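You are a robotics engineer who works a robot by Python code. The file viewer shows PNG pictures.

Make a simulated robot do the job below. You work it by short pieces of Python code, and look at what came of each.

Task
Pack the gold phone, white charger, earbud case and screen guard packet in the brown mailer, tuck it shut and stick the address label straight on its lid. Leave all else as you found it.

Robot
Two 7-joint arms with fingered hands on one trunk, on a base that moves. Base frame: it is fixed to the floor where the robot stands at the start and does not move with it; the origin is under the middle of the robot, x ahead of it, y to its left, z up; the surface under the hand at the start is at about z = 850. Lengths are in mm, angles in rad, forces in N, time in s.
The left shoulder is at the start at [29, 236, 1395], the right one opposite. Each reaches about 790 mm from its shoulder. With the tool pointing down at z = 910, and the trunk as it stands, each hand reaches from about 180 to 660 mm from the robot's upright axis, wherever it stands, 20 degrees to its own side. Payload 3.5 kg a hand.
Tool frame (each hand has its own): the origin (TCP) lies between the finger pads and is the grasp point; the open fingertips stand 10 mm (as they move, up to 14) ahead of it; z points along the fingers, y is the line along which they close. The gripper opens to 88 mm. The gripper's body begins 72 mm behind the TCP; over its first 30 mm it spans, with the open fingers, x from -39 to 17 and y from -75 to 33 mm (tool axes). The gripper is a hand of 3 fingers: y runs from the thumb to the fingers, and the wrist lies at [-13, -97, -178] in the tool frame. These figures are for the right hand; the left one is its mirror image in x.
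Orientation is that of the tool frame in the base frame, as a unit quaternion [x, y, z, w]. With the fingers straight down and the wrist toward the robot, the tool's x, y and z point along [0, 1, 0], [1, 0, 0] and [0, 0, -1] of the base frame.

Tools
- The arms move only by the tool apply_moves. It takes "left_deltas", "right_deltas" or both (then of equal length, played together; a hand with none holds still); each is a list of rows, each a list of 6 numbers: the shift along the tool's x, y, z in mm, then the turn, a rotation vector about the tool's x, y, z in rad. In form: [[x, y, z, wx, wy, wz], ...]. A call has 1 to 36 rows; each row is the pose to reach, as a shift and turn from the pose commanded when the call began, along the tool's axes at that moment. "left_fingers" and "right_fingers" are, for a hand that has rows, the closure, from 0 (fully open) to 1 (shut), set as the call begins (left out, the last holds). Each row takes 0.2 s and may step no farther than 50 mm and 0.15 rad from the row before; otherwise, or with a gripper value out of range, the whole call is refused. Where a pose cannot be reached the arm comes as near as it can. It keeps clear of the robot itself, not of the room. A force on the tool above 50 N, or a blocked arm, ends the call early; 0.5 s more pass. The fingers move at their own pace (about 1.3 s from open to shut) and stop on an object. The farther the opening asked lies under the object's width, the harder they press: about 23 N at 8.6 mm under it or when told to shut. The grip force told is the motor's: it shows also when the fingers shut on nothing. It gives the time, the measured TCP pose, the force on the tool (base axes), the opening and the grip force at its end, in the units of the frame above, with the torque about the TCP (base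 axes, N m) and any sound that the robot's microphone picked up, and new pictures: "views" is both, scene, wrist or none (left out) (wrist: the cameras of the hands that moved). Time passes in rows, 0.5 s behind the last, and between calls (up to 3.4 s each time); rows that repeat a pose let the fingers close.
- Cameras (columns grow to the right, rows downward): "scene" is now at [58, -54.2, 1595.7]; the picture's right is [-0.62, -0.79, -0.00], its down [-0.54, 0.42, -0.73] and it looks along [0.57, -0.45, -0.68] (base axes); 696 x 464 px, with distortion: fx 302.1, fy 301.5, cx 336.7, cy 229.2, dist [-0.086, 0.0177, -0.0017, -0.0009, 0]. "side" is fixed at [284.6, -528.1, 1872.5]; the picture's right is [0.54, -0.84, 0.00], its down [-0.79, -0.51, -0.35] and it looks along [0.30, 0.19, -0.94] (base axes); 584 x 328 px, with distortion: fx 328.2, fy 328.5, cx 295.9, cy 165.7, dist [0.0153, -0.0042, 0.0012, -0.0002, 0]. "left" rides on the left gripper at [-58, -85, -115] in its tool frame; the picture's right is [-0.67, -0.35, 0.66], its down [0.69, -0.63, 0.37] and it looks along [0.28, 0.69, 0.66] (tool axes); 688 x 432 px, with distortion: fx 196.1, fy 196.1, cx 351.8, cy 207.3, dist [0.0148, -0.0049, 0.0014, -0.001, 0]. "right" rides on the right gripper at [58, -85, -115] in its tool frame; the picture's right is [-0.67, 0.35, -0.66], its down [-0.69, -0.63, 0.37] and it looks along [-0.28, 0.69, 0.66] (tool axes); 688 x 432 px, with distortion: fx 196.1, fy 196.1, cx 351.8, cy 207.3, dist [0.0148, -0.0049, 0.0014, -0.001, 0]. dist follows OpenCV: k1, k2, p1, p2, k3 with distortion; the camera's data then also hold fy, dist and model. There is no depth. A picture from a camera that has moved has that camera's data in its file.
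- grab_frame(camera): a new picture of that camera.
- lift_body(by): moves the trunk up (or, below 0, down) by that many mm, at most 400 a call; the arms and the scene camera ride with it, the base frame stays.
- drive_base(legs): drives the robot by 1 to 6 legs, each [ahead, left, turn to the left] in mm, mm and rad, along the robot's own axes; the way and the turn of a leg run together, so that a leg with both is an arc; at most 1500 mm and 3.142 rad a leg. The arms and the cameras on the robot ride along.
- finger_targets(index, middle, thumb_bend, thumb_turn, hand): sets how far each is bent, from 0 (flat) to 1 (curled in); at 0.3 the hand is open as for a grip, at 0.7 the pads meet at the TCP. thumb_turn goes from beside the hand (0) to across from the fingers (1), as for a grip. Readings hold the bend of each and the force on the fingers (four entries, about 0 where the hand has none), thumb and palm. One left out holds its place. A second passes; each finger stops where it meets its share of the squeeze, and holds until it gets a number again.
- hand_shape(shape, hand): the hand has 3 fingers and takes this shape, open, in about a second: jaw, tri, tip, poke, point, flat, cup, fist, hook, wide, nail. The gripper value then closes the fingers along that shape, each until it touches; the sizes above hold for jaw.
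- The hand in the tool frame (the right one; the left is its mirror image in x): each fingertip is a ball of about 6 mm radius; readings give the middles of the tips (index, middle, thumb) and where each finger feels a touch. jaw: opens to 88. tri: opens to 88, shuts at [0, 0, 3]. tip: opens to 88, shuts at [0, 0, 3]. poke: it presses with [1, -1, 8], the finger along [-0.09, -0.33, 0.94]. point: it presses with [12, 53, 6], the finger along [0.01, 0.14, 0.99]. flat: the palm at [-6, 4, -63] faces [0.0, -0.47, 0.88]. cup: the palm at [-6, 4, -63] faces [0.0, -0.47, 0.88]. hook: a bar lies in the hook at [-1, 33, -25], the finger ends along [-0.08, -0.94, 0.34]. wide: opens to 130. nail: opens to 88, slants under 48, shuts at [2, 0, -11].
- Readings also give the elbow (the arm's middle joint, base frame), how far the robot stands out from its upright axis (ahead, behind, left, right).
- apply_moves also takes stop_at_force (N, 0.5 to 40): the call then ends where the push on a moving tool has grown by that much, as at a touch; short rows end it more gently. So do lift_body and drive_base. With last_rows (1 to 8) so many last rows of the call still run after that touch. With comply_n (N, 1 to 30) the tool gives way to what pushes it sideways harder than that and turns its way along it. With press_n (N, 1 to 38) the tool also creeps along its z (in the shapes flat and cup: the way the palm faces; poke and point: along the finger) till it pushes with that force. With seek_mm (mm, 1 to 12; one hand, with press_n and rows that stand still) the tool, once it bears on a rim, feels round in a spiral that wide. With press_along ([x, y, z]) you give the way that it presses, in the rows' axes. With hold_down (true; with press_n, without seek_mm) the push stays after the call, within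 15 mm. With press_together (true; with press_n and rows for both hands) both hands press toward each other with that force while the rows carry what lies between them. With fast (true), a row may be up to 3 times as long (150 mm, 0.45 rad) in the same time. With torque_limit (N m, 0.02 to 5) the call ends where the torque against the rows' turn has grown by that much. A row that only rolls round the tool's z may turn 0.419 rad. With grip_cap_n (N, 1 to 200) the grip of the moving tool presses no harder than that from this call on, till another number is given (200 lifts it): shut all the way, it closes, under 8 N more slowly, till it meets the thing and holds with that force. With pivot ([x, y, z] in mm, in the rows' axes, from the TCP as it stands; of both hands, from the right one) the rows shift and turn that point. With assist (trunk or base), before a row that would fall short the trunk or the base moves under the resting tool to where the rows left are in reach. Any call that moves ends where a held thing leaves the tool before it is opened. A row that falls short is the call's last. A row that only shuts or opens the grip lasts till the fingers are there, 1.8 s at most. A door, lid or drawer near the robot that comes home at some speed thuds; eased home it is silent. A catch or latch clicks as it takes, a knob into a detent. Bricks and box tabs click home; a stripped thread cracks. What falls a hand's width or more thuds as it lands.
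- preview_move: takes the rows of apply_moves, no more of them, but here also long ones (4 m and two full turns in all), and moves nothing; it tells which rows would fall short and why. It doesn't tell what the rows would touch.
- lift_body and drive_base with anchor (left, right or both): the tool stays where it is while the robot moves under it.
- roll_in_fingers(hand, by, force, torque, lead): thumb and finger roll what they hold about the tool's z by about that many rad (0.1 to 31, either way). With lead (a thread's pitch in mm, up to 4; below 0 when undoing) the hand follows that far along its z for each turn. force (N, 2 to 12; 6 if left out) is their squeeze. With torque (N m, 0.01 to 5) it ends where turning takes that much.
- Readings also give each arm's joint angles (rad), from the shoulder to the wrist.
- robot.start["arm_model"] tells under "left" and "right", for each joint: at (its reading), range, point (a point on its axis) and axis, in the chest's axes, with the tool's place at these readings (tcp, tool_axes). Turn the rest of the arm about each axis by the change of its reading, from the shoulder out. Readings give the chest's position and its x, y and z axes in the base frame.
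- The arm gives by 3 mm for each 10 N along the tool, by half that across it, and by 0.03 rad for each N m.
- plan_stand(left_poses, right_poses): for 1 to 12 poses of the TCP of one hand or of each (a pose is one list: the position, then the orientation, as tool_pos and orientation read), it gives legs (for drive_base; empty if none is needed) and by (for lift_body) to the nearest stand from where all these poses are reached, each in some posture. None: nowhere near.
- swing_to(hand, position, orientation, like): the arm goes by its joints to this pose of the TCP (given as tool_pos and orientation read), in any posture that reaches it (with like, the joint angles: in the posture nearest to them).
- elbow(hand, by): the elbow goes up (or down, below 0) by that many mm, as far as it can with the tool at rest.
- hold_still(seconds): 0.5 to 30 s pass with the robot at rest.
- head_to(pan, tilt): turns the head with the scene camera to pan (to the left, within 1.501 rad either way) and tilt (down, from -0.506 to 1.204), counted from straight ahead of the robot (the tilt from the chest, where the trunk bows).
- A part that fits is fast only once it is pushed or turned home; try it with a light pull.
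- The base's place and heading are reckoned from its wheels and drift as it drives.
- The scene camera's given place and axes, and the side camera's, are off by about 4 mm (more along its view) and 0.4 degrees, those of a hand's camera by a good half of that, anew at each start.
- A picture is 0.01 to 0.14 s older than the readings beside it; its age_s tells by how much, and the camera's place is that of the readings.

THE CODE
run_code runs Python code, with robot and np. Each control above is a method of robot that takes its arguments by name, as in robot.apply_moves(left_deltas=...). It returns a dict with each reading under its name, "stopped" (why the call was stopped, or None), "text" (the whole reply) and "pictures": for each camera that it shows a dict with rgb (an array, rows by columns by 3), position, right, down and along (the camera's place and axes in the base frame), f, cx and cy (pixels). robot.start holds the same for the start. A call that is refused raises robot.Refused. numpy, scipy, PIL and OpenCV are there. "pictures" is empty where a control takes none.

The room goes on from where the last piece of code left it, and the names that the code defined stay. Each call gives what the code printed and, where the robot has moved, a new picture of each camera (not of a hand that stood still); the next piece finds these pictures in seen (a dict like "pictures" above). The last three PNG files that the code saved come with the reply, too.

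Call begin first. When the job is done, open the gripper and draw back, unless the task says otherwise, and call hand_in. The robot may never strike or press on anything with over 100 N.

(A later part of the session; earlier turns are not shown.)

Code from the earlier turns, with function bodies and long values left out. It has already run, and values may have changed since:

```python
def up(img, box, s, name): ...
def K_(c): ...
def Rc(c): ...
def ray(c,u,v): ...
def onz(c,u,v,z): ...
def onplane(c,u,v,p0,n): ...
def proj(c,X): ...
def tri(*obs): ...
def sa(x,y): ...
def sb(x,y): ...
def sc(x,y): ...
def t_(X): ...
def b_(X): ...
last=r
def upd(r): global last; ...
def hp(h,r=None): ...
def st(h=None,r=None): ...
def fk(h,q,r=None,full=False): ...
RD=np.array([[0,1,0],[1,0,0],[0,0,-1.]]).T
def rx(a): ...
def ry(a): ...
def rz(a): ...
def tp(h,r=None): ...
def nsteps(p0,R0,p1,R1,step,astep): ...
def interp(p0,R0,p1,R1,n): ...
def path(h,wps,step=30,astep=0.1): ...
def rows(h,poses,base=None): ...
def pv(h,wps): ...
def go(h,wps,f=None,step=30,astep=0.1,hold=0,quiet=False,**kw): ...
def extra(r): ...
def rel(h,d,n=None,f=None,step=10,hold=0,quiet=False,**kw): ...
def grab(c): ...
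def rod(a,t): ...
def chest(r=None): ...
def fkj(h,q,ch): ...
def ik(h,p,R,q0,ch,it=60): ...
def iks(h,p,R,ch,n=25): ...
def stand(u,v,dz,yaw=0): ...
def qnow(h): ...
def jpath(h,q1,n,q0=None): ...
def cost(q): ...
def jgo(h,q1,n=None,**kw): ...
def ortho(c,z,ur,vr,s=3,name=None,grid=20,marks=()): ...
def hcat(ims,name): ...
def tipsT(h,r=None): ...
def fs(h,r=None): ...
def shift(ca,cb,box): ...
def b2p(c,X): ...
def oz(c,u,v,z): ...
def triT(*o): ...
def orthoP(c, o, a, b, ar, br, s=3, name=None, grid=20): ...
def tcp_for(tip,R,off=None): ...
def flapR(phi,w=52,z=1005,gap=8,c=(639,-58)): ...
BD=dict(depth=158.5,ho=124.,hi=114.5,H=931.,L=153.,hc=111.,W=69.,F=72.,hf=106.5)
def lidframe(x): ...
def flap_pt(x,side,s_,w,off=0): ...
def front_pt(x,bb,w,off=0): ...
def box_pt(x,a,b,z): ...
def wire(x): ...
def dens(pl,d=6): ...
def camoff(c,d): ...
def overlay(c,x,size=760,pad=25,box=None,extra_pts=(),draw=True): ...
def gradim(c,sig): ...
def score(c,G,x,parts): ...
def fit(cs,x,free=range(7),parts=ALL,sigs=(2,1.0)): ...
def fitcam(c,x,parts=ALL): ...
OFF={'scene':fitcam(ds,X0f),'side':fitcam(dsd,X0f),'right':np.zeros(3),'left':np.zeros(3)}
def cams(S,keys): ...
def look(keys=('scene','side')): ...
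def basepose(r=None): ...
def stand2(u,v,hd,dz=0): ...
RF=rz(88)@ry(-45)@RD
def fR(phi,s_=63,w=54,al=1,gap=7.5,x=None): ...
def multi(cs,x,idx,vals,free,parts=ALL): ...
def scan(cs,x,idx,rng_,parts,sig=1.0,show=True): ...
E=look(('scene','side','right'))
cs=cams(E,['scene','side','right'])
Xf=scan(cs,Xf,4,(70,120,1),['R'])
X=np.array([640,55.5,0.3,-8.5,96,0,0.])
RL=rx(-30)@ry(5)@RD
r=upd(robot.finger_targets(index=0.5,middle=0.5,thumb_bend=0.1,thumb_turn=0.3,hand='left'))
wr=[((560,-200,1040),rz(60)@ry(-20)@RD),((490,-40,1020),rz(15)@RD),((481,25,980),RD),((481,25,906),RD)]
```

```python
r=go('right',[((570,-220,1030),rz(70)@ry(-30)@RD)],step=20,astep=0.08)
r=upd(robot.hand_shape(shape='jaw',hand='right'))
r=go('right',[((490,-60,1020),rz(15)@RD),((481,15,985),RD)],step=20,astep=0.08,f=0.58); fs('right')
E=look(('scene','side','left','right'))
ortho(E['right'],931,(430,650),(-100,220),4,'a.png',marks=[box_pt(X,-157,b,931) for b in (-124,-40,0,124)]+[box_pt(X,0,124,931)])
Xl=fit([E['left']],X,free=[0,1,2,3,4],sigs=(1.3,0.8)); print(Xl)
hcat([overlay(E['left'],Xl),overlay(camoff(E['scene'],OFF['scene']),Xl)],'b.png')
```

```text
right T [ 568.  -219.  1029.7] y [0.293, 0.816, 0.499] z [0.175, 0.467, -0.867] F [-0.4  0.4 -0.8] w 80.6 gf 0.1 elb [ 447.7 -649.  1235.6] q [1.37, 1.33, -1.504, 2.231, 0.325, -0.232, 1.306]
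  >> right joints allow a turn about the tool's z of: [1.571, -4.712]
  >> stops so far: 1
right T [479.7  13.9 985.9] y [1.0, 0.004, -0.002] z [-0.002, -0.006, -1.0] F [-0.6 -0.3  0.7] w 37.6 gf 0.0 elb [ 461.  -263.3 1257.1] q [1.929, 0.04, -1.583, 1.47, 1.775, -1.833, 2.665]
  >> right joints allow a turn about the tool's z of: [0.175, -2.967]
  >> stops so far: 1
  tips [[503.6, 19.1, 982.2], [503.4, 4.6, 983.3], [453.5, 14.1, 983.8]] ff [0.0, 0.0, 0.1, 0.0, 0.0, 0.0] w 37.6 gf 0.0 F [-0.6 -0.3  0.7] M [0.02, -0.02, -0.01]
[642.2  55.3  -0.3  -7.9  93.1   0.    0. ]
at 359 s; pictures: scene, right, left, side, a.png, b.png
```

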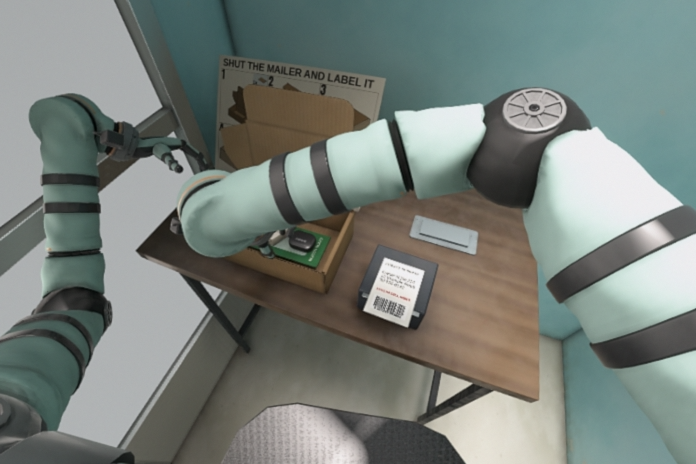

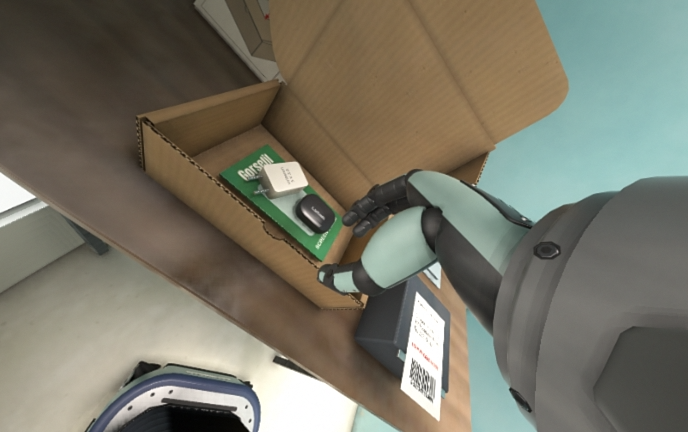

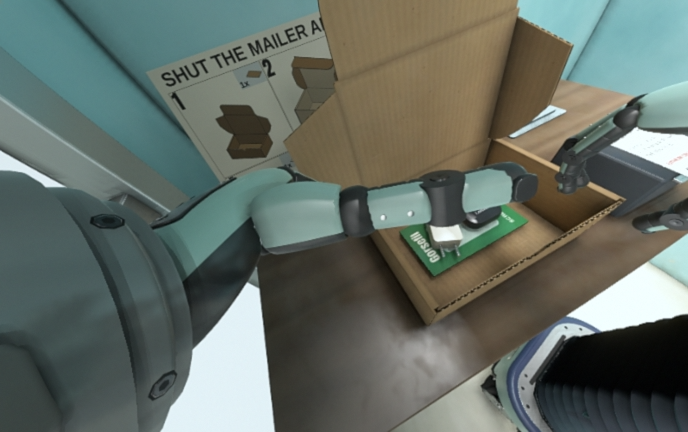

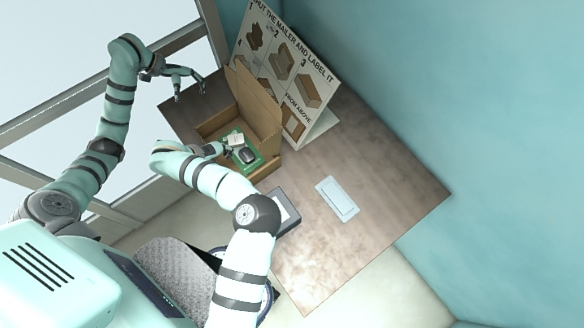

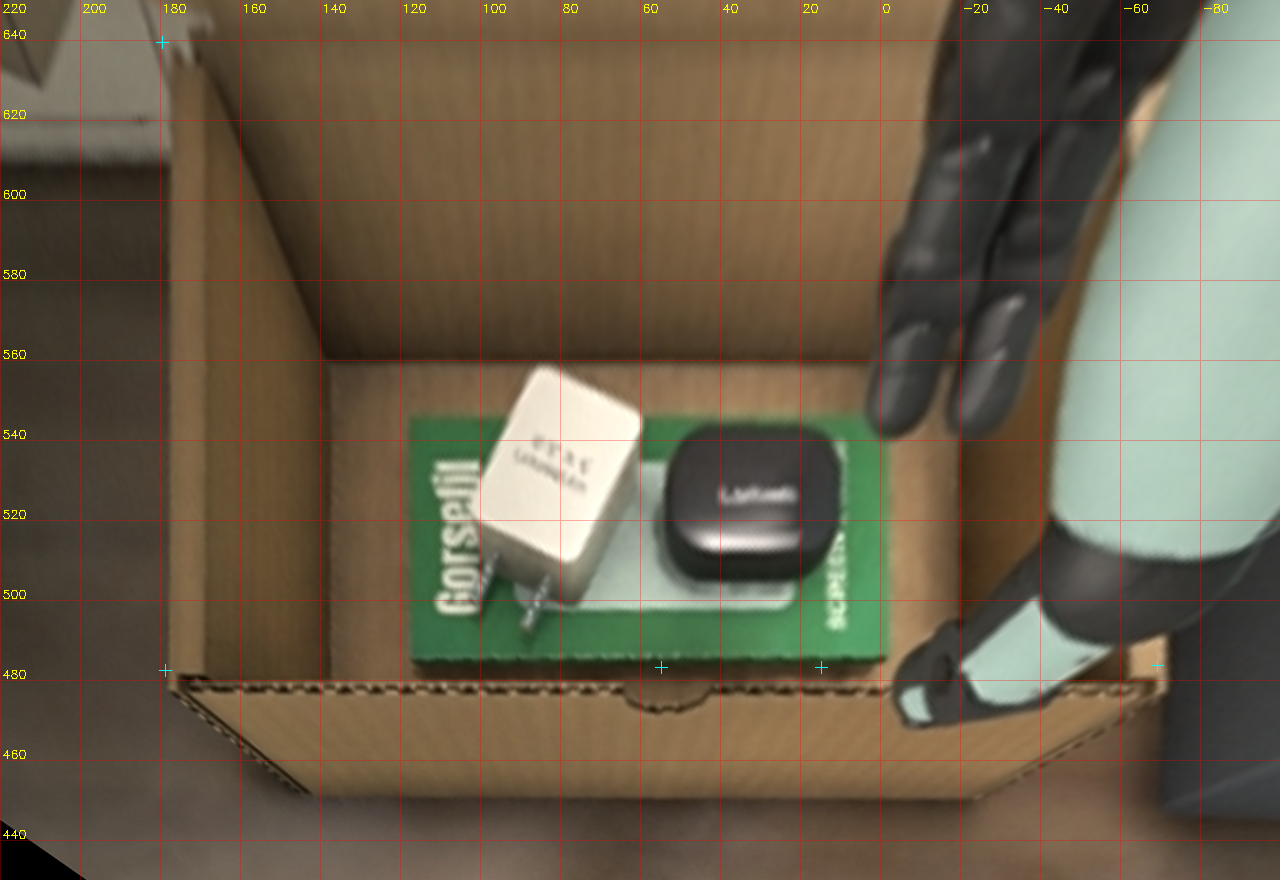

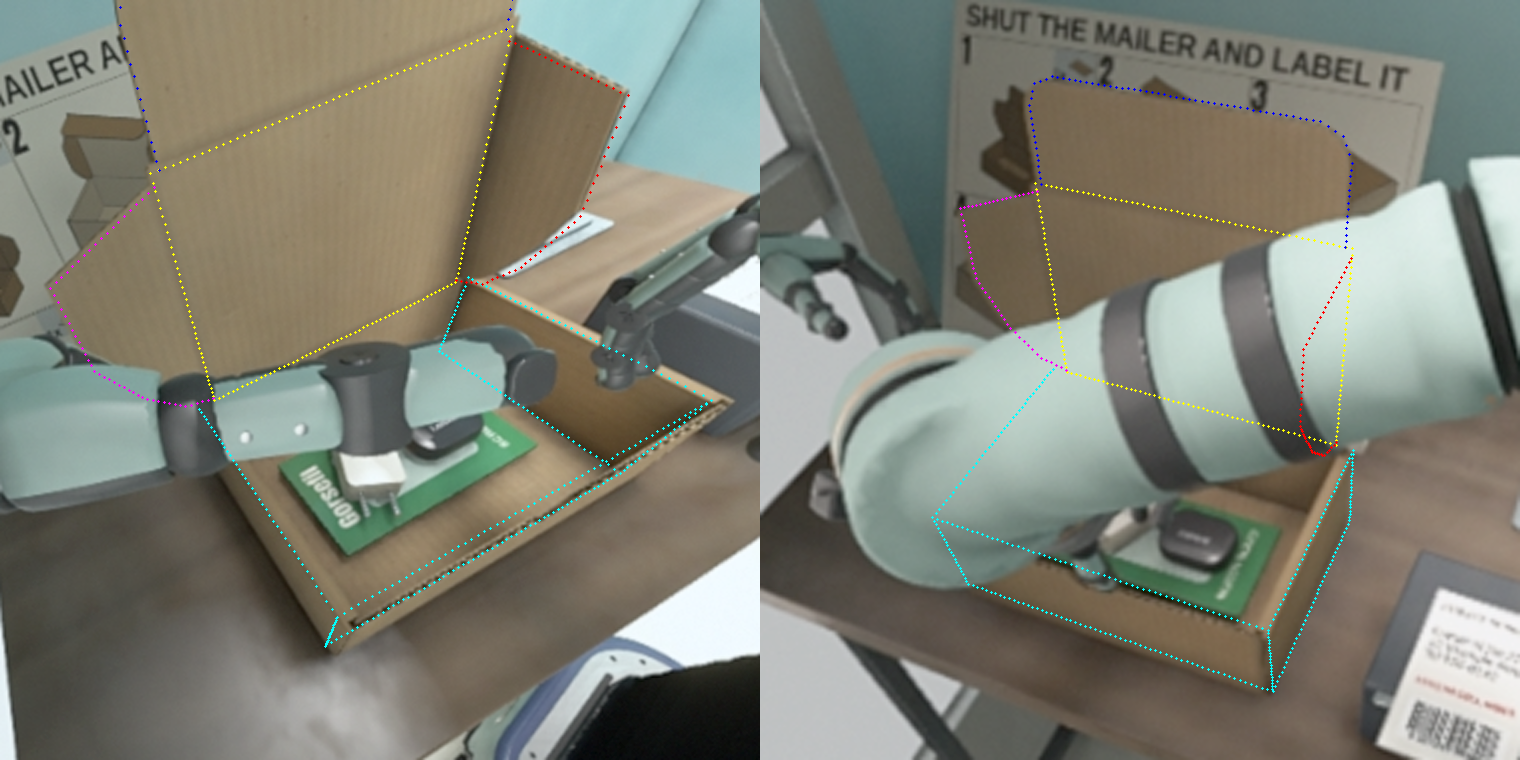

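```python
BD['depth']=162.5; BD['ho']=125.
r=upd(robot.finger_targets(thumb_bend=0.15,thumb_turn=1.0,hand='left')); r=upd(robot.hold_still(seconds=1)); print(r['left_fingertips'],r['left_bend'])
r=go('right',[((479,15,950),RD,15)],quiet=True)
r=go('right',[((479,15,906),RD,5)],stop_at_force=3,quiet=True); fs('right'); print(r['stopped'])
r=upd(robot.apply_moves(right_deltas=[[0]*6]*6,right_fingers=1.0,grip_cap_n=20)); fs('right'); extra(r)
r=upd(robot.apply_moves(right_deltas=[[0]*6]*8,press_n=12,hold_down=True)); fs('right'); st('right')
TL=np.array(last['left_fingertips'][0])
r=go('left',[(tcp_for((585,228,1080),RL,TL),RL,20),(tcp_for((690,228,1080),RL,TL),RL,15)]); fs('left'); print(r['stands out'])
```

```text
[[-4.9, 28.1, 4.0], [9.4, 27.8, 3.1], [-1.0, -60.9, -3.4]] [0.5, 0.5, 0.12, 0.96]
  tips [[503.4, 18.8, 901.8], [503.1, 4.3, 902.8], [453.3, 13.9, 903.3]] ff [0.1, 0.1, 0.1, 0.1, 0.0, 0.0] w 37.6 gf 0.1 F [ 0.5 -0.  -0.3] M [-0.03, 0.01, -0.02]
None
  tips [[479.9, 19.7, 901.8], [482.0, 2.0, 902.0], [471.1, 13.1, 902.8]] ff [15.1, 6.0, 0.0, 0.0, 20.2, 0.0] w 0.0 gf 19.6 F [ 1.2  0.8 -0.2] M [-0.02, -0.06, -0.01]
  >> right joints allow a turn about the tool's z of: [0.349, -1.571]
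  >> stops so far: 1
  tips [[480.7, 21.3, 900.9], [482.1, 4.1, 902.1], [471.9, 14.7, 901.9]] ff [16.5, 7.2, 0.0, 0.0, 22.3, 0.1] w 0.0 gf 20.3 F [ 0.6  1.  11.7] M [-0.01, 0.02, -0.02]
right T [480.   15.2 904.2] y [1.0, -0.003, 0.005] z [0.005, 0.007, -1.0] F [ 0.6  1.  11.7] w 0.0 gf 20.3 elb [ 456.5 -259.7 1176.7] q [1.674, -0.052, -1.613, 1.368, 1.532, -1.847, 2.676]
left T [ 661.7  235.  1084.7] y [0.996, -0.043, -0.079] z [-0.09, -0.497, -0.863] F [0.1 0.  0.3] w 74.3 gf 0.1 elb [ 352.9  196.7 1139.3] q [1.175, 0.656, 0.267, 0.817, 1.616, -2.089, 0.55]
  >> left joints allow a turn about the tool's z of: [0.349, -1.396]
  >> stops so far: 1
  tips [[689.4, 227.6, 1081.5], [689.1, 240.4, 1075.1], [600.8, 237.6, 1093.5]] ff [0.0, 0.0, 0.0, 0.0, 0.0, 0.0] w 74.3 gf 0.1 F [0.1 0.  0.3] M [-0.02, 0.02, 0.02]
[693.0, 255.0, 517.0, 314.0]
at 373 s; pictures: scene, right, left, side
```

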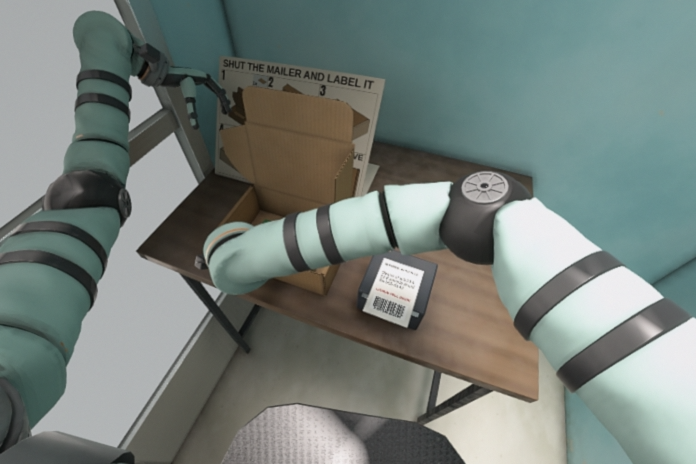

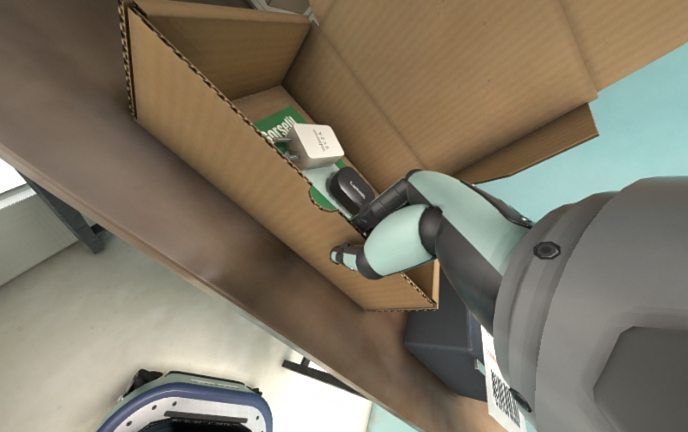

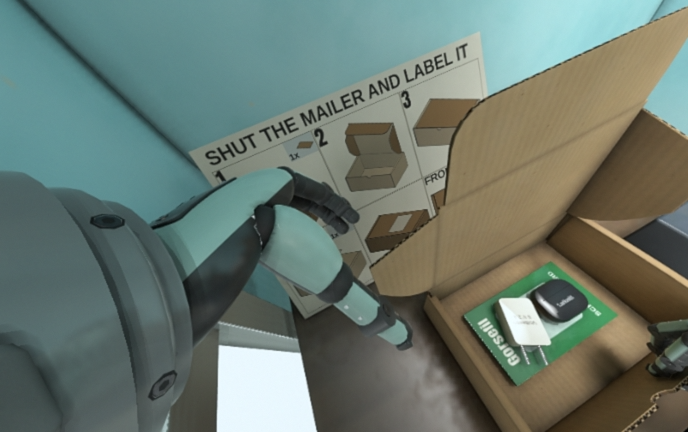

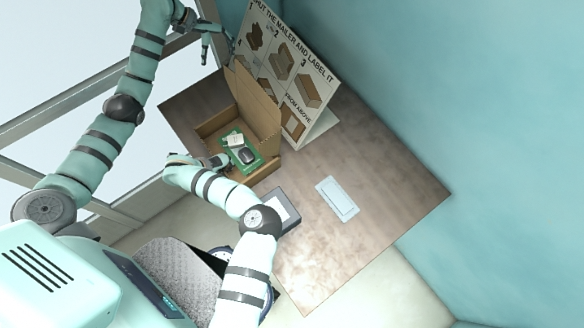

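```python
X=np.array([641,55.5,0.,-8.2,95,0,0.])
def fL(phi,s_=63,w=54,al=1,gap=7.5,x=None):
    x=np.array(X if x is None else x,float); x[5]=phi; x[3]=al; return flap_pt(x,'L',s_,w,gap)
r=go('left',[(tcp_for((685,232,1035),RL,TL),RL,10),(tcp_for((674,222,994),RL,TL),RL,8)],stop_at_force=4,quiet=True); fs('left'); print(r['stopped'])
if not r['stopped']:
  for ph,al in ((5,-4),(20,2),(40,7),(60,6)):
    r=go('left',[(tcp_for(fL(ph,al=al),RL,TL),RL,4)],hold=2,quiet=True); print(ph,r['stopped']); fs('left')
    if r['stopped'] or max(r['left_finger forces'])>8: break
fs('right'); st('left')
E=look(('scene','side','left','right')); cs=cams(E,['scene','side','left'])
Xf=scan(cs,X,3,(-20,20,0.5),['lid','F']); Xf=scan(cs,Xf,5,(0,100,1),['L'])
hcat([overlay(c,Xf) for c in cams(E,['left','side'])],'a.png')
```

```text
tips [[676.4, 223.4, 994.1], [676.2, 236.2, 987.7], [587.8, 233.4, 1005.8]] ff [0.1, 0.1, 0.0, 0.1, 0.0, 0.0] w 74.4 gf 0.0 F [-0.4 -0.3  0.3] M [0.02, -0.02, 0.02]
None
5 None
  tips [[646.1, 217.9, 996.5], [647.1, 232.5, 989.2], [558.8, 229.6, 1007.4]] ff [0.9, 0.0, 0.1, 0.0, 0.0, 0.0] w 73.4 gf 0.1 F [-0.1  0.9  0.6] M [-0.02, -0.02, 0.03]
20 None
  tips [[629.1, 218.0, 995.8], [626.7, 234.8, 987.0], [539.0, 231.4, 1004.8]] ff [2.4, 0.0, 0.0, 0.0, 0.0, 0.1] w 75.3 gf 1.1 F [ 2.4  1.7 -0.5] M [-0.04, -0.0, 0.05]
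40 None
  tips [[605.1, 209.1, 993.0], [603.4, 224.7, 985.3], [514.7, 222.1, 1002.4]] ff [2.7, 0.1, 0.1, 0.0, 0.0, 0.0] w 76.0 gf 1.2 F [ 1.8  1.5 -1.5] M [0.02, 0.02, 0.08]
60 None
  tips [[591.0, 197.2, 991.6], [592.2, 213.1, 983.5], [503.6, 210.0, 1001.5]] ff [2.6, 0.0, 0.1, 0.0, 0.1, 0.0] w 73.4 gf 1.6 F [ 2.6  2.  -1.5] M [0.08, 0.03, 0.05]
  tips [[479.8, 19.9, 898.8], [480.7, 4.0, 899.1], [471.4, 14.9, 899.8]] ff [15.2, 6.4, 0.1, 0.1, 23.4, 0.0] w 0.0 gf 20.1 F [-1.7 -0.2 11.5] M [0.02, 0.02, 0.05]
left T [564.6 207.8 992.8] y [0.996, -0.037, -0.078] z [-0.086, -0.497, -0.863] F [ 2.6  2.  -1.5] w 73.4 gf 1.6 elb [ 256.   199.4 1008.3] q [0.649, 0.586, 0.333, 1.48, 1.791, -2.15, 0.761]
idx 3 [(6.5, 152.8), (1.5, 128.3), (-5.5, 122.9)]
idx 5 [(60.0, 44.4), (70.0, 37.0), (66.0, 33.9)]
at 385 s; pictures: scene, left, side, a.png
```

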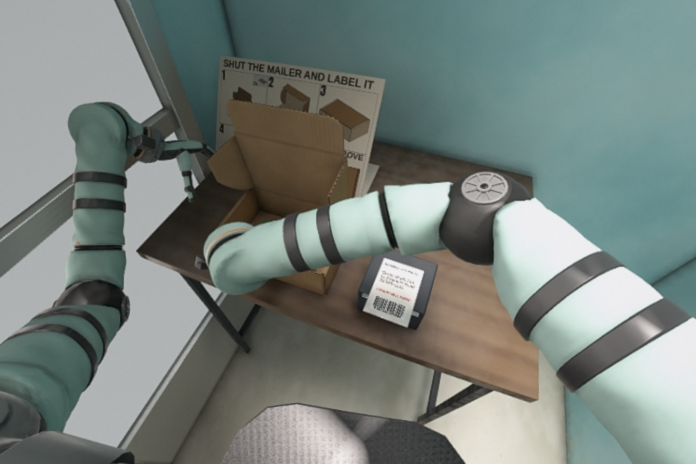

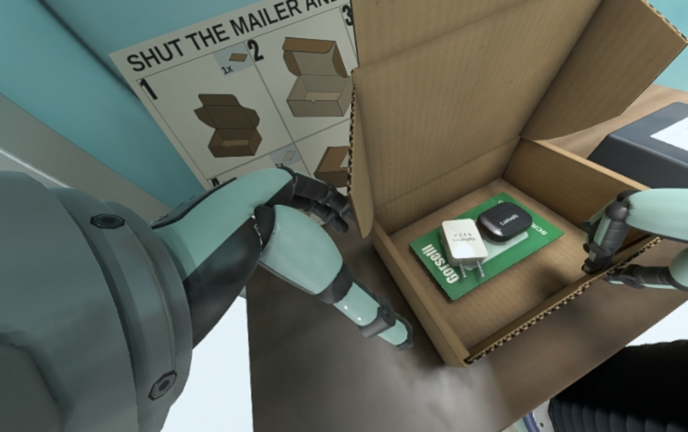

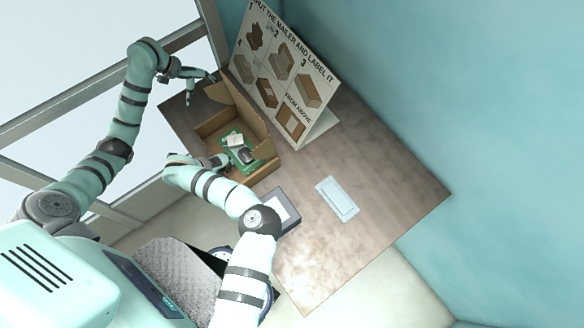

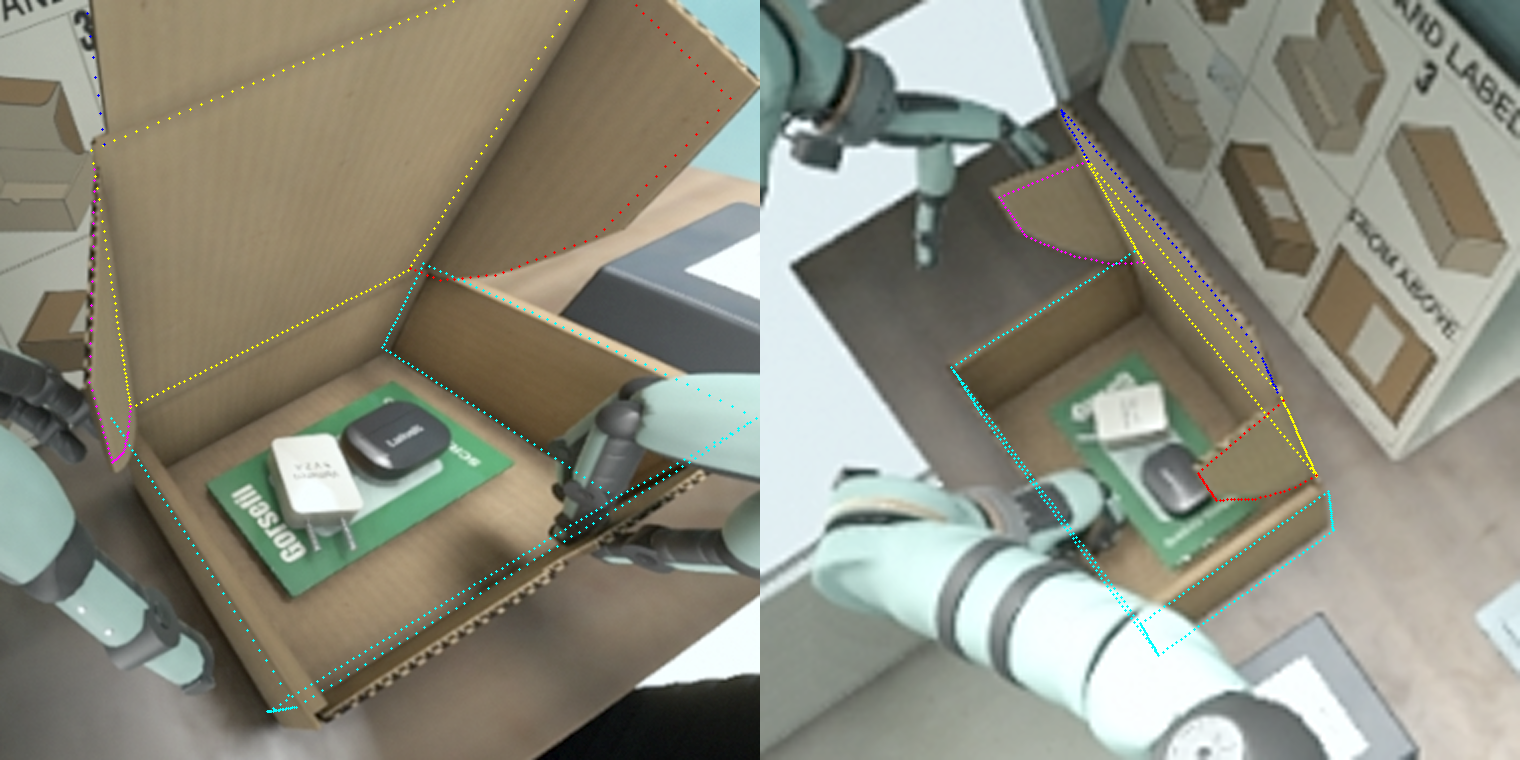

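```python
Xa=fit([E['left']],[637,56,2,6.5,95,60,0],free=[0,1,2,3,4,5],sigs=(3,2,1)); print(Xa)
Xb=fit([E['right']],[639,55,1,6.5,95,60,0],free=[0,1,2,3],parts=['rim','foot','lid'],sigs=(3,2,1)); print(Xb)
hcat([overlay(E['left'],Xa,box=(290,0,398)),overlay(E['right'],Xb,box=(100,0,430))],'a.png')
```

```text
[636.4  58.3   0.3   7.2  91.6  60.3   0. ]
[637.4  53.   -0.    3.2  95.   60.    0. ]
at 385 s; pictures: a.png
```

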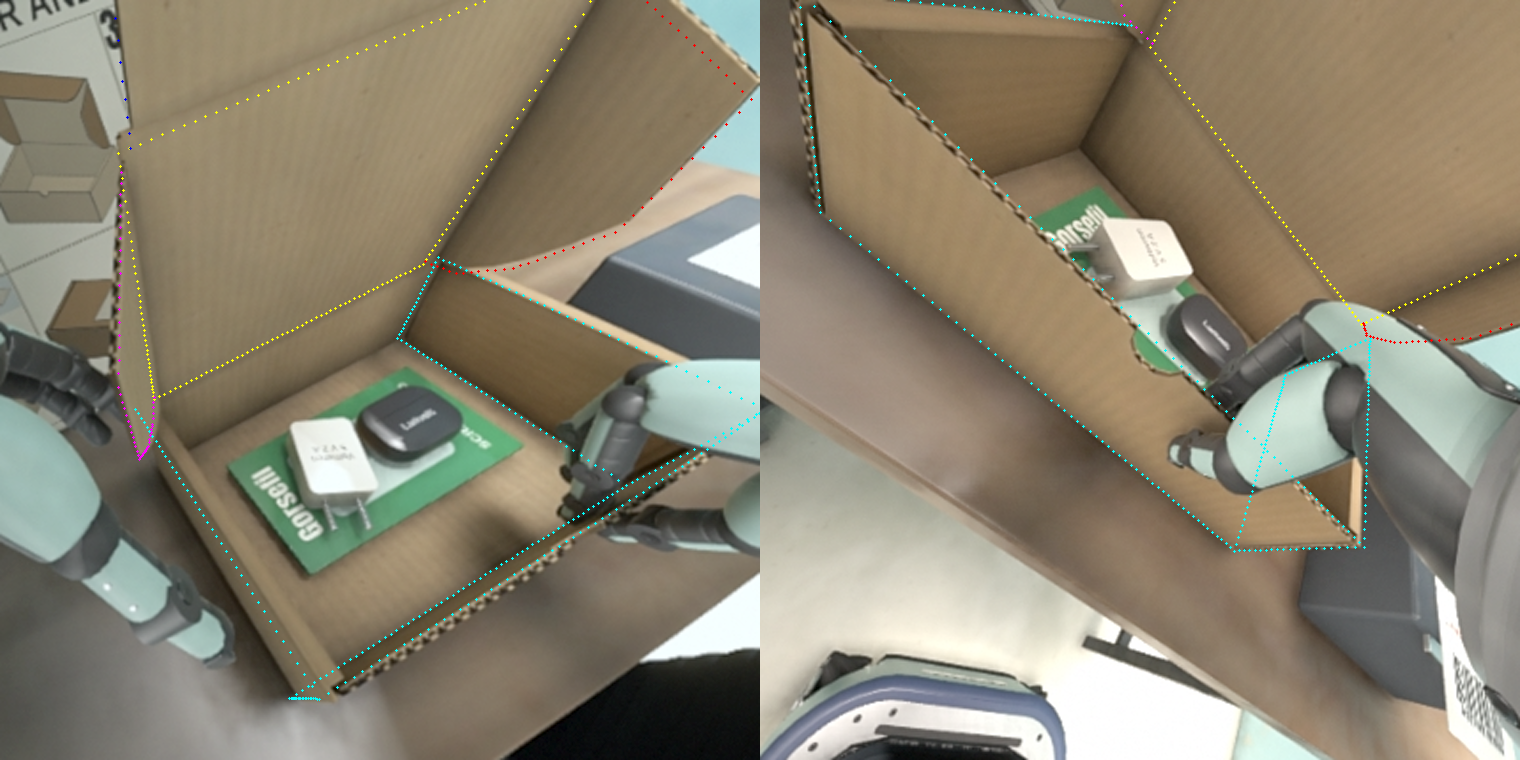

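```python
X=np.array([638,54.5,0.,6,95,60,0.])
for ph,al in ((78,4),(95,0),(110,-4),(124,-7),(135,-8.5)):
    r=go('left',[(tcp_for(fL(ph,al=al,w=53),RL,TL),RL,4)],hold=1,quiet=True); print(ph,r['stopped']); fs('left')
    if r['stopped'] or max(r['left_finger forces'])>8: break
E=look(('scene','side','left')); cs=cams(E,['scene','side','left'])
Xf=scan(cs,X,3,(-20,5,0.5),['lid','F']); Xf=scan(cs,Xf,5,(110,160,1),['L']); i1=overlay(cs[2],Xf)
r=go('left',[(tcp_for(fL(ph,al=-8,gap=9,w=55),RL,TL),RL,6) for ph in (115,95,75)]+[(tcp_for((570,225,1020),RL,TL),RL,10)],quiet=True); fs('left')
r=upd(robot.hold_still(seconds=2))
E=look(('scene','side','left')); cs=cams(E,['scene','side','left'])
Xf=scan(cs,X,3,(-20,5,0.5),['lid','F']); Xf=scan(cs,Xf,5,(70,120,1),['L']); Xf=scan(cs,Xf,4,(70,120,1),['R'])
hcat([i1,overlay(cs[2],Xf)],'a.png'); hcat([overlay(c,Xf) for c in cs[:2]],'b.png')
```

```text
78 None
  tips [[580.3, 180.6, 993.4], [582.4, 195.4, 986.5], [493.8, 193.6, 1004.3]] ff [2.2, 0.0, 0.0, 0.0, 0.0, 0.1] w 72.2 gf 1.1 F [0.7 1.5 0.1] M [0.03, 0.01, 0.1]
95 None
  tips [[580.3, 166.5, 997.2], [584.6, 180.9, 989.2], [496.1, 178.6, 1007.3]] ff [1.9, 0.0, 0.0, 0.1, 0.0, 0.1] w 70.9 gf 0.8 F [-0.5  2.  -0.5] M [-0.02, -0.02, 0.07]
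110 None
  tips [[584.8, 151.2, 998.3], [590.5, 166.8, 990.6], [501.8, 164.6, 1008.0]] ff [2.2, 0.0, 0.0, 0.0, 0.0, 0.0] w 69.7 gf 1.5 F [-0.4  2.4  0.2] M [0.0, 0.02, 0.09]
124 None
  tips [[591.3, 140.1, 1003.6], [596.9, 155.6, 995.7], [508.3, 153.2, 1013.7]] ff [2.2, 0.1, 0.0, 0.1, 0.0, 0.0] w 69.4 gf 1.3 F [-0.5  3.4  0.2] M [-0.02, -0.02, 0.09]
135 None
  tips [[598.6, 130.6, 1003.3], [604.4, 146.0, 994.9], [515.9, 143.6, 1012.9]] ff [2.4, 0.1, 0.1, 0.1, 0.0, 0.0] w 68.6 gf 1.4 F [-0.2  2.3  1.2] M [-0.04, -0.04, 0.05]
idx 3 [(-9.0, 154.1), (0.5, 97.3), (3.0, 95.3)]
idx 5 [(123.0, 41.4), (133.0, 39.1), (151.0, 37.7)]
  tips [[568.8, 219.3, 1022.1], [572.9, 235.8, 1013.3], [484.2, 233.1, 1030.7]] ff [0.0, 0.0, 0.0, 0.0, 0.0, 0.0] w 70.1 gf 0.1 F [0.1 0.3 0.5] M [-0.02, -0.01, 0.03]
idx 3 [(-8.5, 155.1), (-14.5, 123.9), (-0.5, 86.0)]
idx 5 [(89.0, 47.8), (119.0, 22.6)]
idx 4 [(95.0, 43.7), (70.0, 35.5)]
at 397 s; pictures: scene, left, side, a.png, b.png
```

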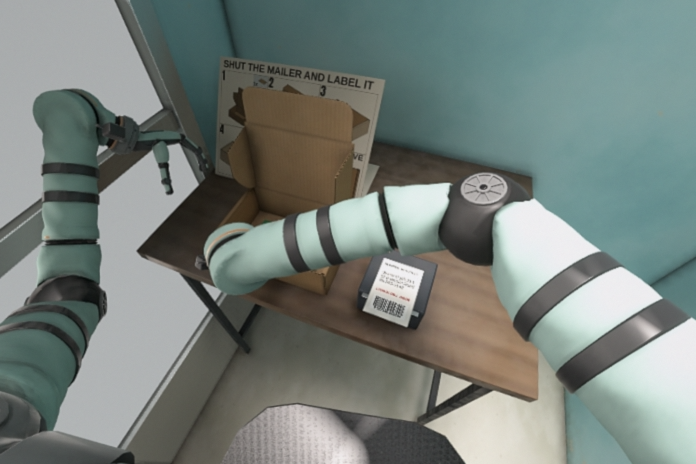

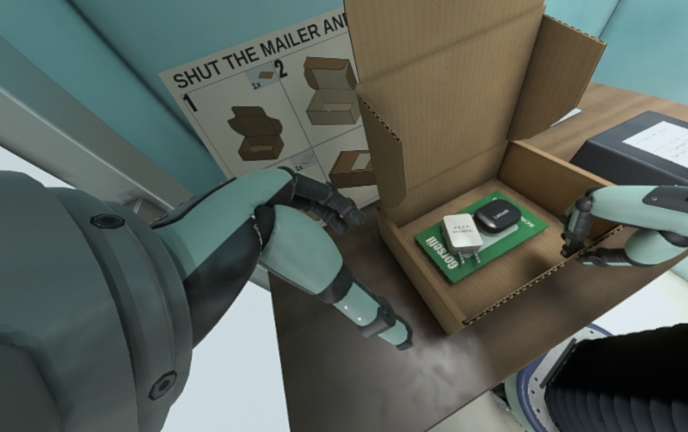

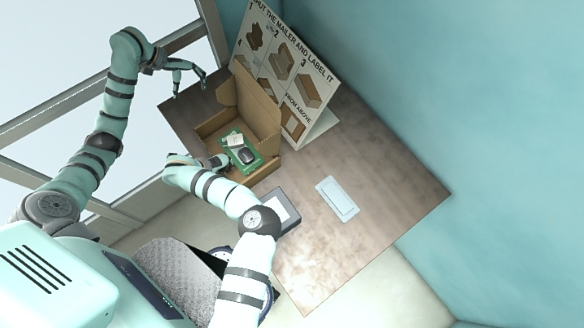

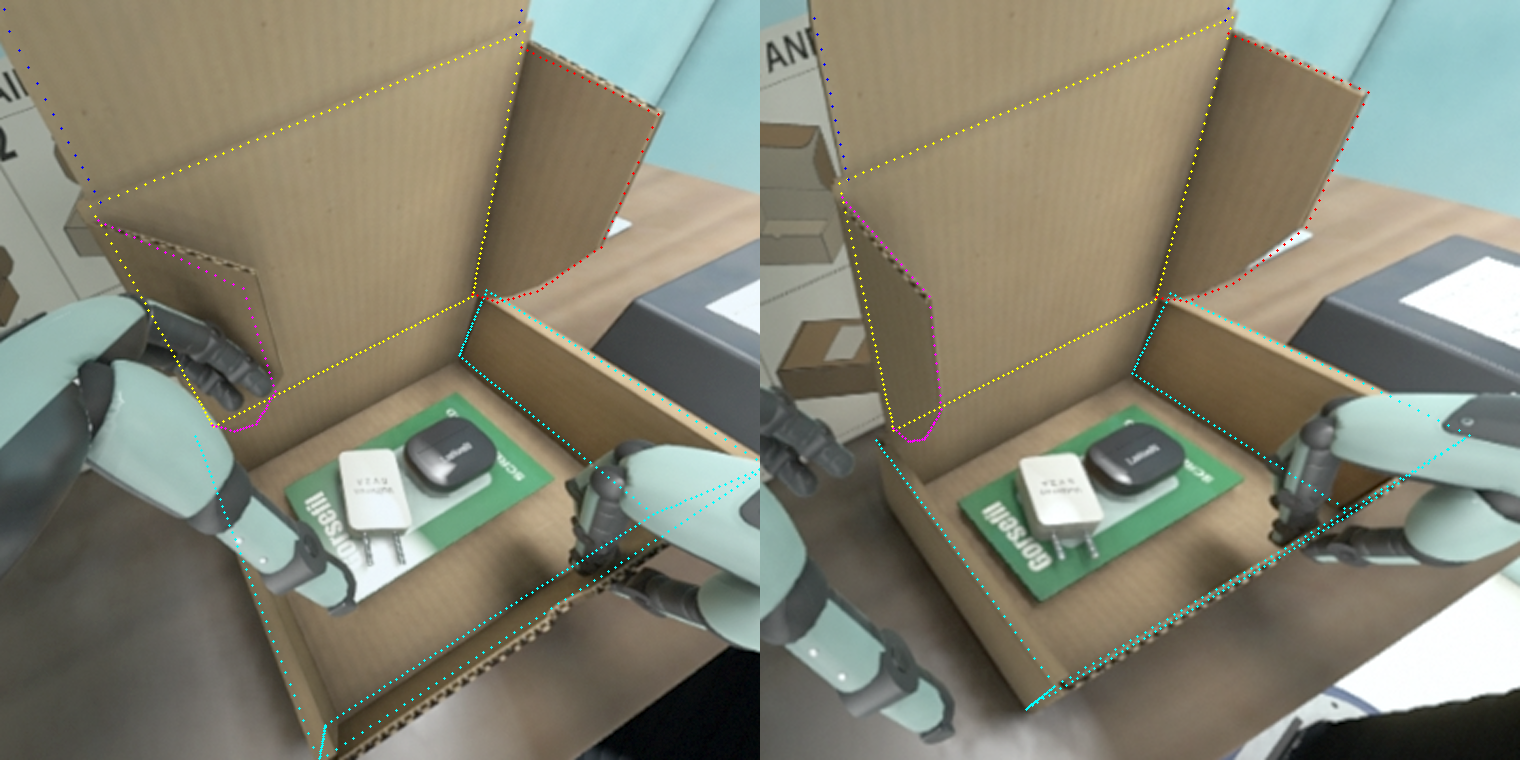

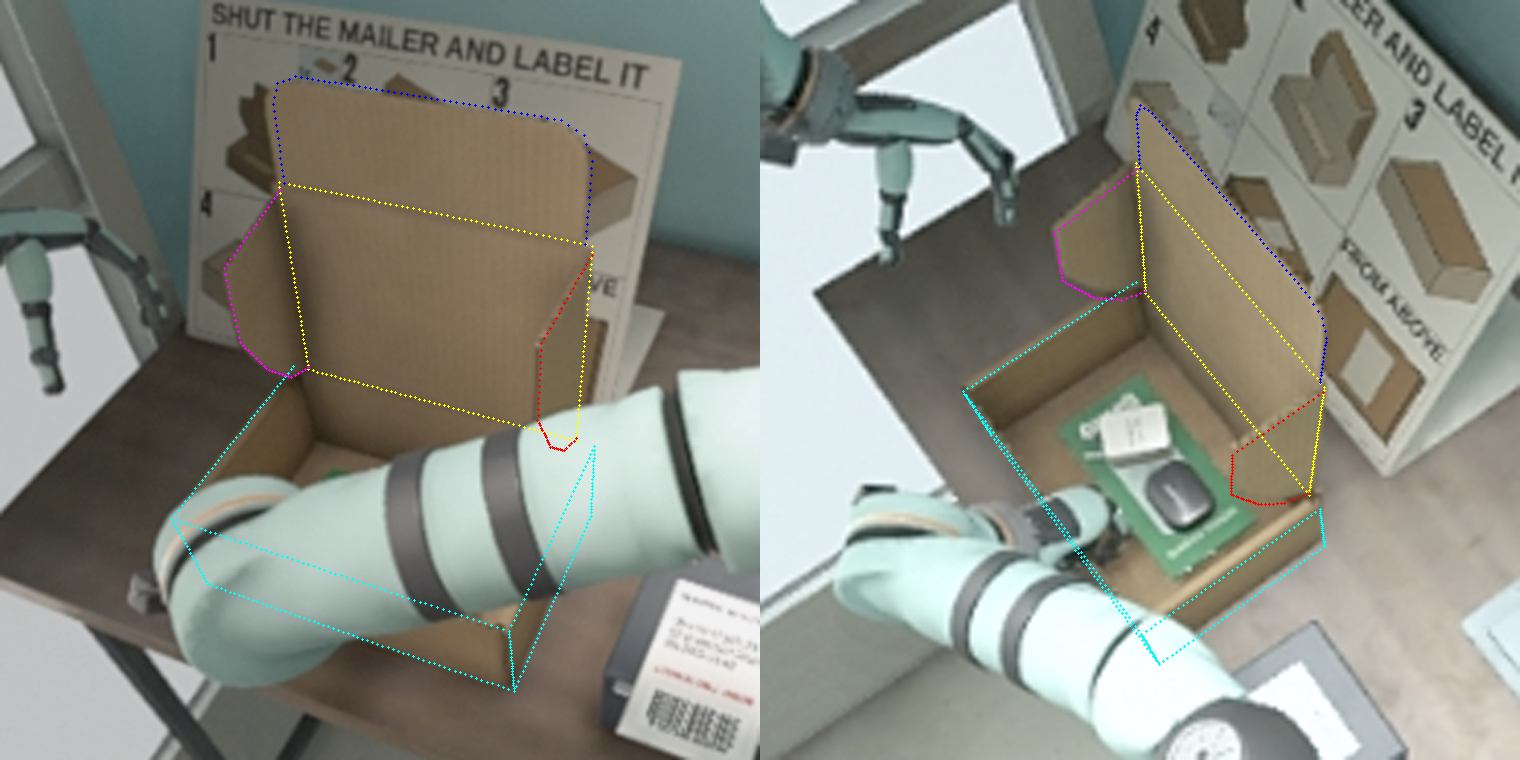

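```python
TL=np.array(last['left_fingertips'][0])
r=go('left',[(tcp_for(fL(75,al=-8),RL,TL),RL,10)]+[(tcp_for(fL(ph,al=-8.5,w=53),RL,TL),RL,5) for ph in (95,115,128,137.5)],hold=2,quiet=True); fs('left')
r=go('left',[(tcp_for(fL(ph,al=-8,gap=9,w=55),RL,TL),RL,6) for ph in (115,95,75)]+[(tcp_for((560,225,1030),RL,TL),RL,10)],quiet=True); fs('left')
r=upd(robot.hold_still(seconds=2))
E=look(('scene','side','left')); cs=cams(E,['scene','side','left'])
Xf=scan(cs,X,3,(-20,5,0.5),['lid','F']); Xf=scan(cs,Xf,5,(70,120,1),['L']); Xf=scan(cs,Xf,4,(70,120,1),['R'])
hcat([overlay(c,Xf) for c in (cs[2],cs[1])],'a.png')
```

```text
tips [[603.4, 134.3, 999.7], [608.1, 148.8, 991.9], [519.4, 146.1, 1009.3]] ff [2.1, 0.0, 0.1, 0.0, 0.0, 0.0] w 68.9 gf 1.0 F [-2.   2.4  0.2] M [0.02, -0.02, 0.06]
  tips [[562.3, 227.3, 1029.1], [565.5, 242.7, 1019.9], [476.9, 240.2, 1037.9]] ff [0.1, 0.0, 0.1, 0.1, 0.1, 0.0] w 70.0 gf 0.0 F [ 0.5 -0.2 -0.3] M [0.0, 0.0, -0.03]
idx 3 [(-8.5, 163.5), (-14.5, 124.7), (-0.5, 87.4)]
idx 5 [(95.0, 41.2), (70.0, 28.6), (74.0, 27.3)]
idx 4 [(94.0, 42.2), (70.0, 36.1), (113.0, 21.3)]
at 407 s; pictures: scene, left, side, a.png
```

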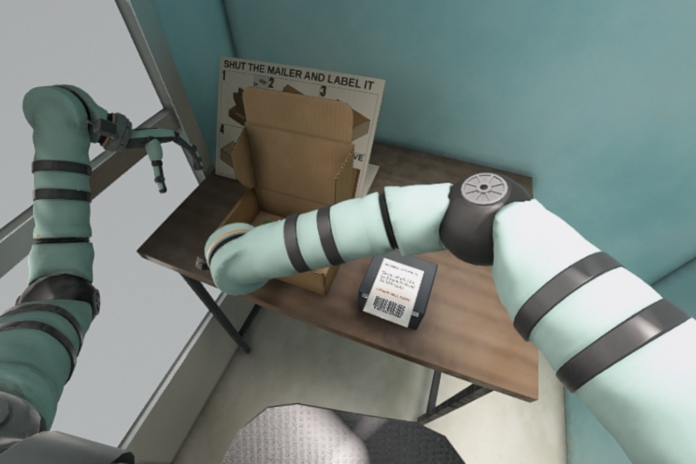

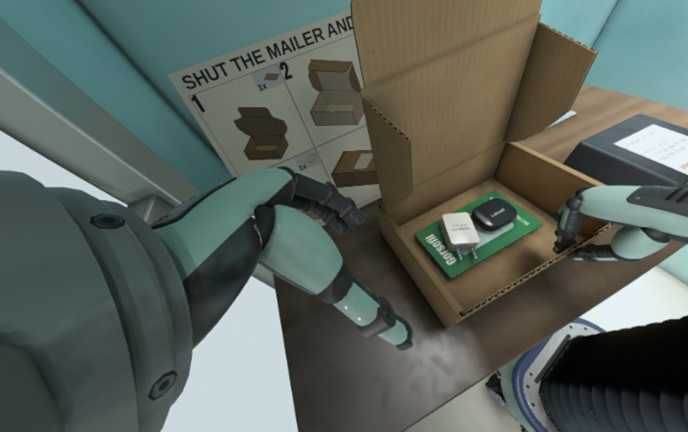

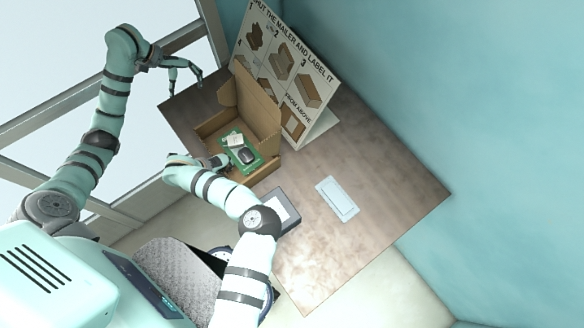

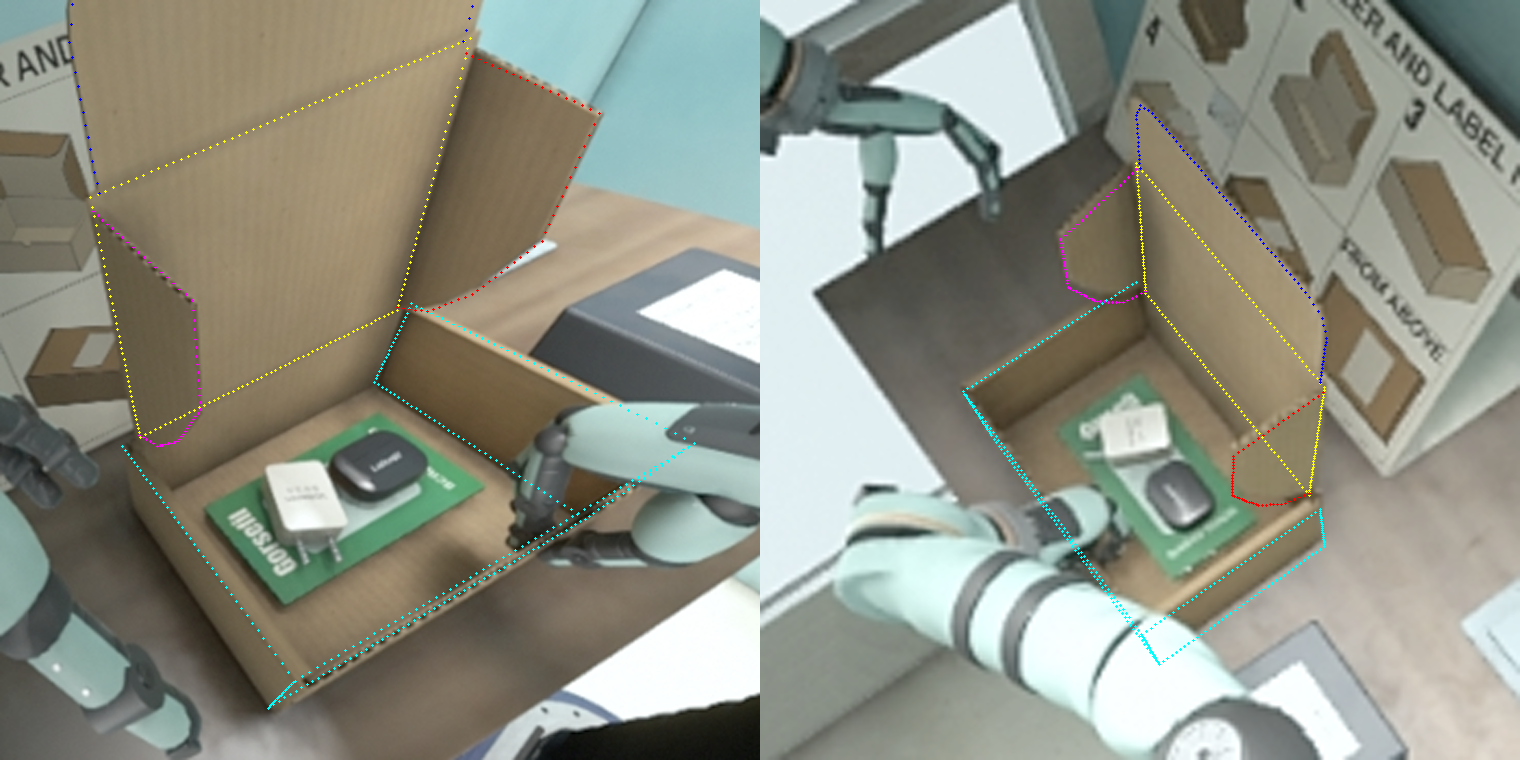

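```python
X=np.array([639,54,0.,-8.5,94,94,0.]); BD['L']=154.5
r=upd(robot.apply_moves(right_deltas=[[0,0,-2,0,0,0]]*4,right_fingers=0.6)); fs('right'); extra(r)
RF2=rz(88)@ry(-20)@RD
r=go('right',[((479,15,985),RD,12),((490,-70,1040),rz(20)@RD,22),((560,-220,1100),rz(70)@ry(-15)@RD,22)],astep=0.08)
r=upd(robot.hand_shape(shape='point',hand='right')); r=upd(robot.hand_shape(shape='point',hand='left'))
TIP=np.array(last['right_fingertips'][0]); TL=np.array(last['left_fingertips'][0]); print(TIP,TL,last['left_fingertips'])
zz=np.array([np.cos(np.radians(-45)),np.sin(np.radians(-45)),0]); xx=np.array([0,0,-1.]); RB=np.array([xx,np.cross(zz,xx),zz]).T
def fF(phi,al,b=-30,w=58,gap=7.5,x=None):
    x=np.array(X if x is None else x,float); x[6]=phi; x[3]=al; return front_pt(x,b,w,gap)
def lidp(al,s_,b,off,x=None):
    x=np.array(X if x is None else x,float); x[3]=al; o,s,n,bb=lidframe(x); return o+s*s_+bb*b+n*off
print(pv('right',[(tcp_for((710,-150,1150),RF2),RF2),(tcp_for((700,24,1143),RF2),RF2)]+[(tcp_for(fF(p,7),RF2),RF2) for p in (0,45,90)]))
print(pv('left',[(tcp_for((540,120,1065),RB,TL),RB),(tcp_for(lidp(5,130,-30,7.5),RB,TL),RB)]))
q,e,ps=ik('left',tcp_for(lidp(5,130,-30,7.5),RB,TL),RB,qnow('left'),chest()); print(np.round(q,2),e,ps[3],ps[5])
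```

```text
tips [[502.0, 20.1, 895.9], [502.4, 4.7, 897.1], [455.3, 14.5, 898.5]] ff [0.0, 0.0, 0.0, 0.0, 0.0, 0.1] w 30.4 gf 0.0 F [ 0.5 -0.   0.5] M [0.01, -0.01, 0.01]
  >> right joints allow a turn about the tool's z of: [0.349, -1.571]
  >> stops so far: 1
right T [ 559.1 -221.  1100. ] y [0.328, 0.907, 0.263] z [0.09, 0.248, -0.965] F [ 0.2  0.1 -0.6] w 35.7 gf 0.1 elb [ 458.8 -636.9 1215. ] q [1.255, 1.244, -0.93, 2.213, 1.651, -0.923, 0.571]
  >> right joints allow a turn about the tool's z of: [1.571, -1.745]
  >> stops so far: 1
[11.8 52.5 -0.3] [-12.7  54.9  -1.3] [[-12.7, 54.9, -1.3], [7.8, -7.3, -42.9], [-15.0, 27.6, -23.1]]
every row is in reach
right fingertips at the last pose, as now bent (base frame): [[537.0, -165.0, 1085.0], [529.0, -239.0, 1110.0], [522.0, -195.0, 1098.0]]
every row is in reach
left fingertips at the last pose, as now bent (base frame): [[590.0, -186.0, 1060.0], [516.0, -174.0, 1040.0], [556.0, -177.0, 1063.0]]
[ 0.1 -0.4  0.2  2.2  0.9 -1.   1. ] 0.02379653971186131 [161.8 -90.6 917.4] [ 388.    41.4 1035.5]
at 418 s; pictures: scene, right, left, side
```

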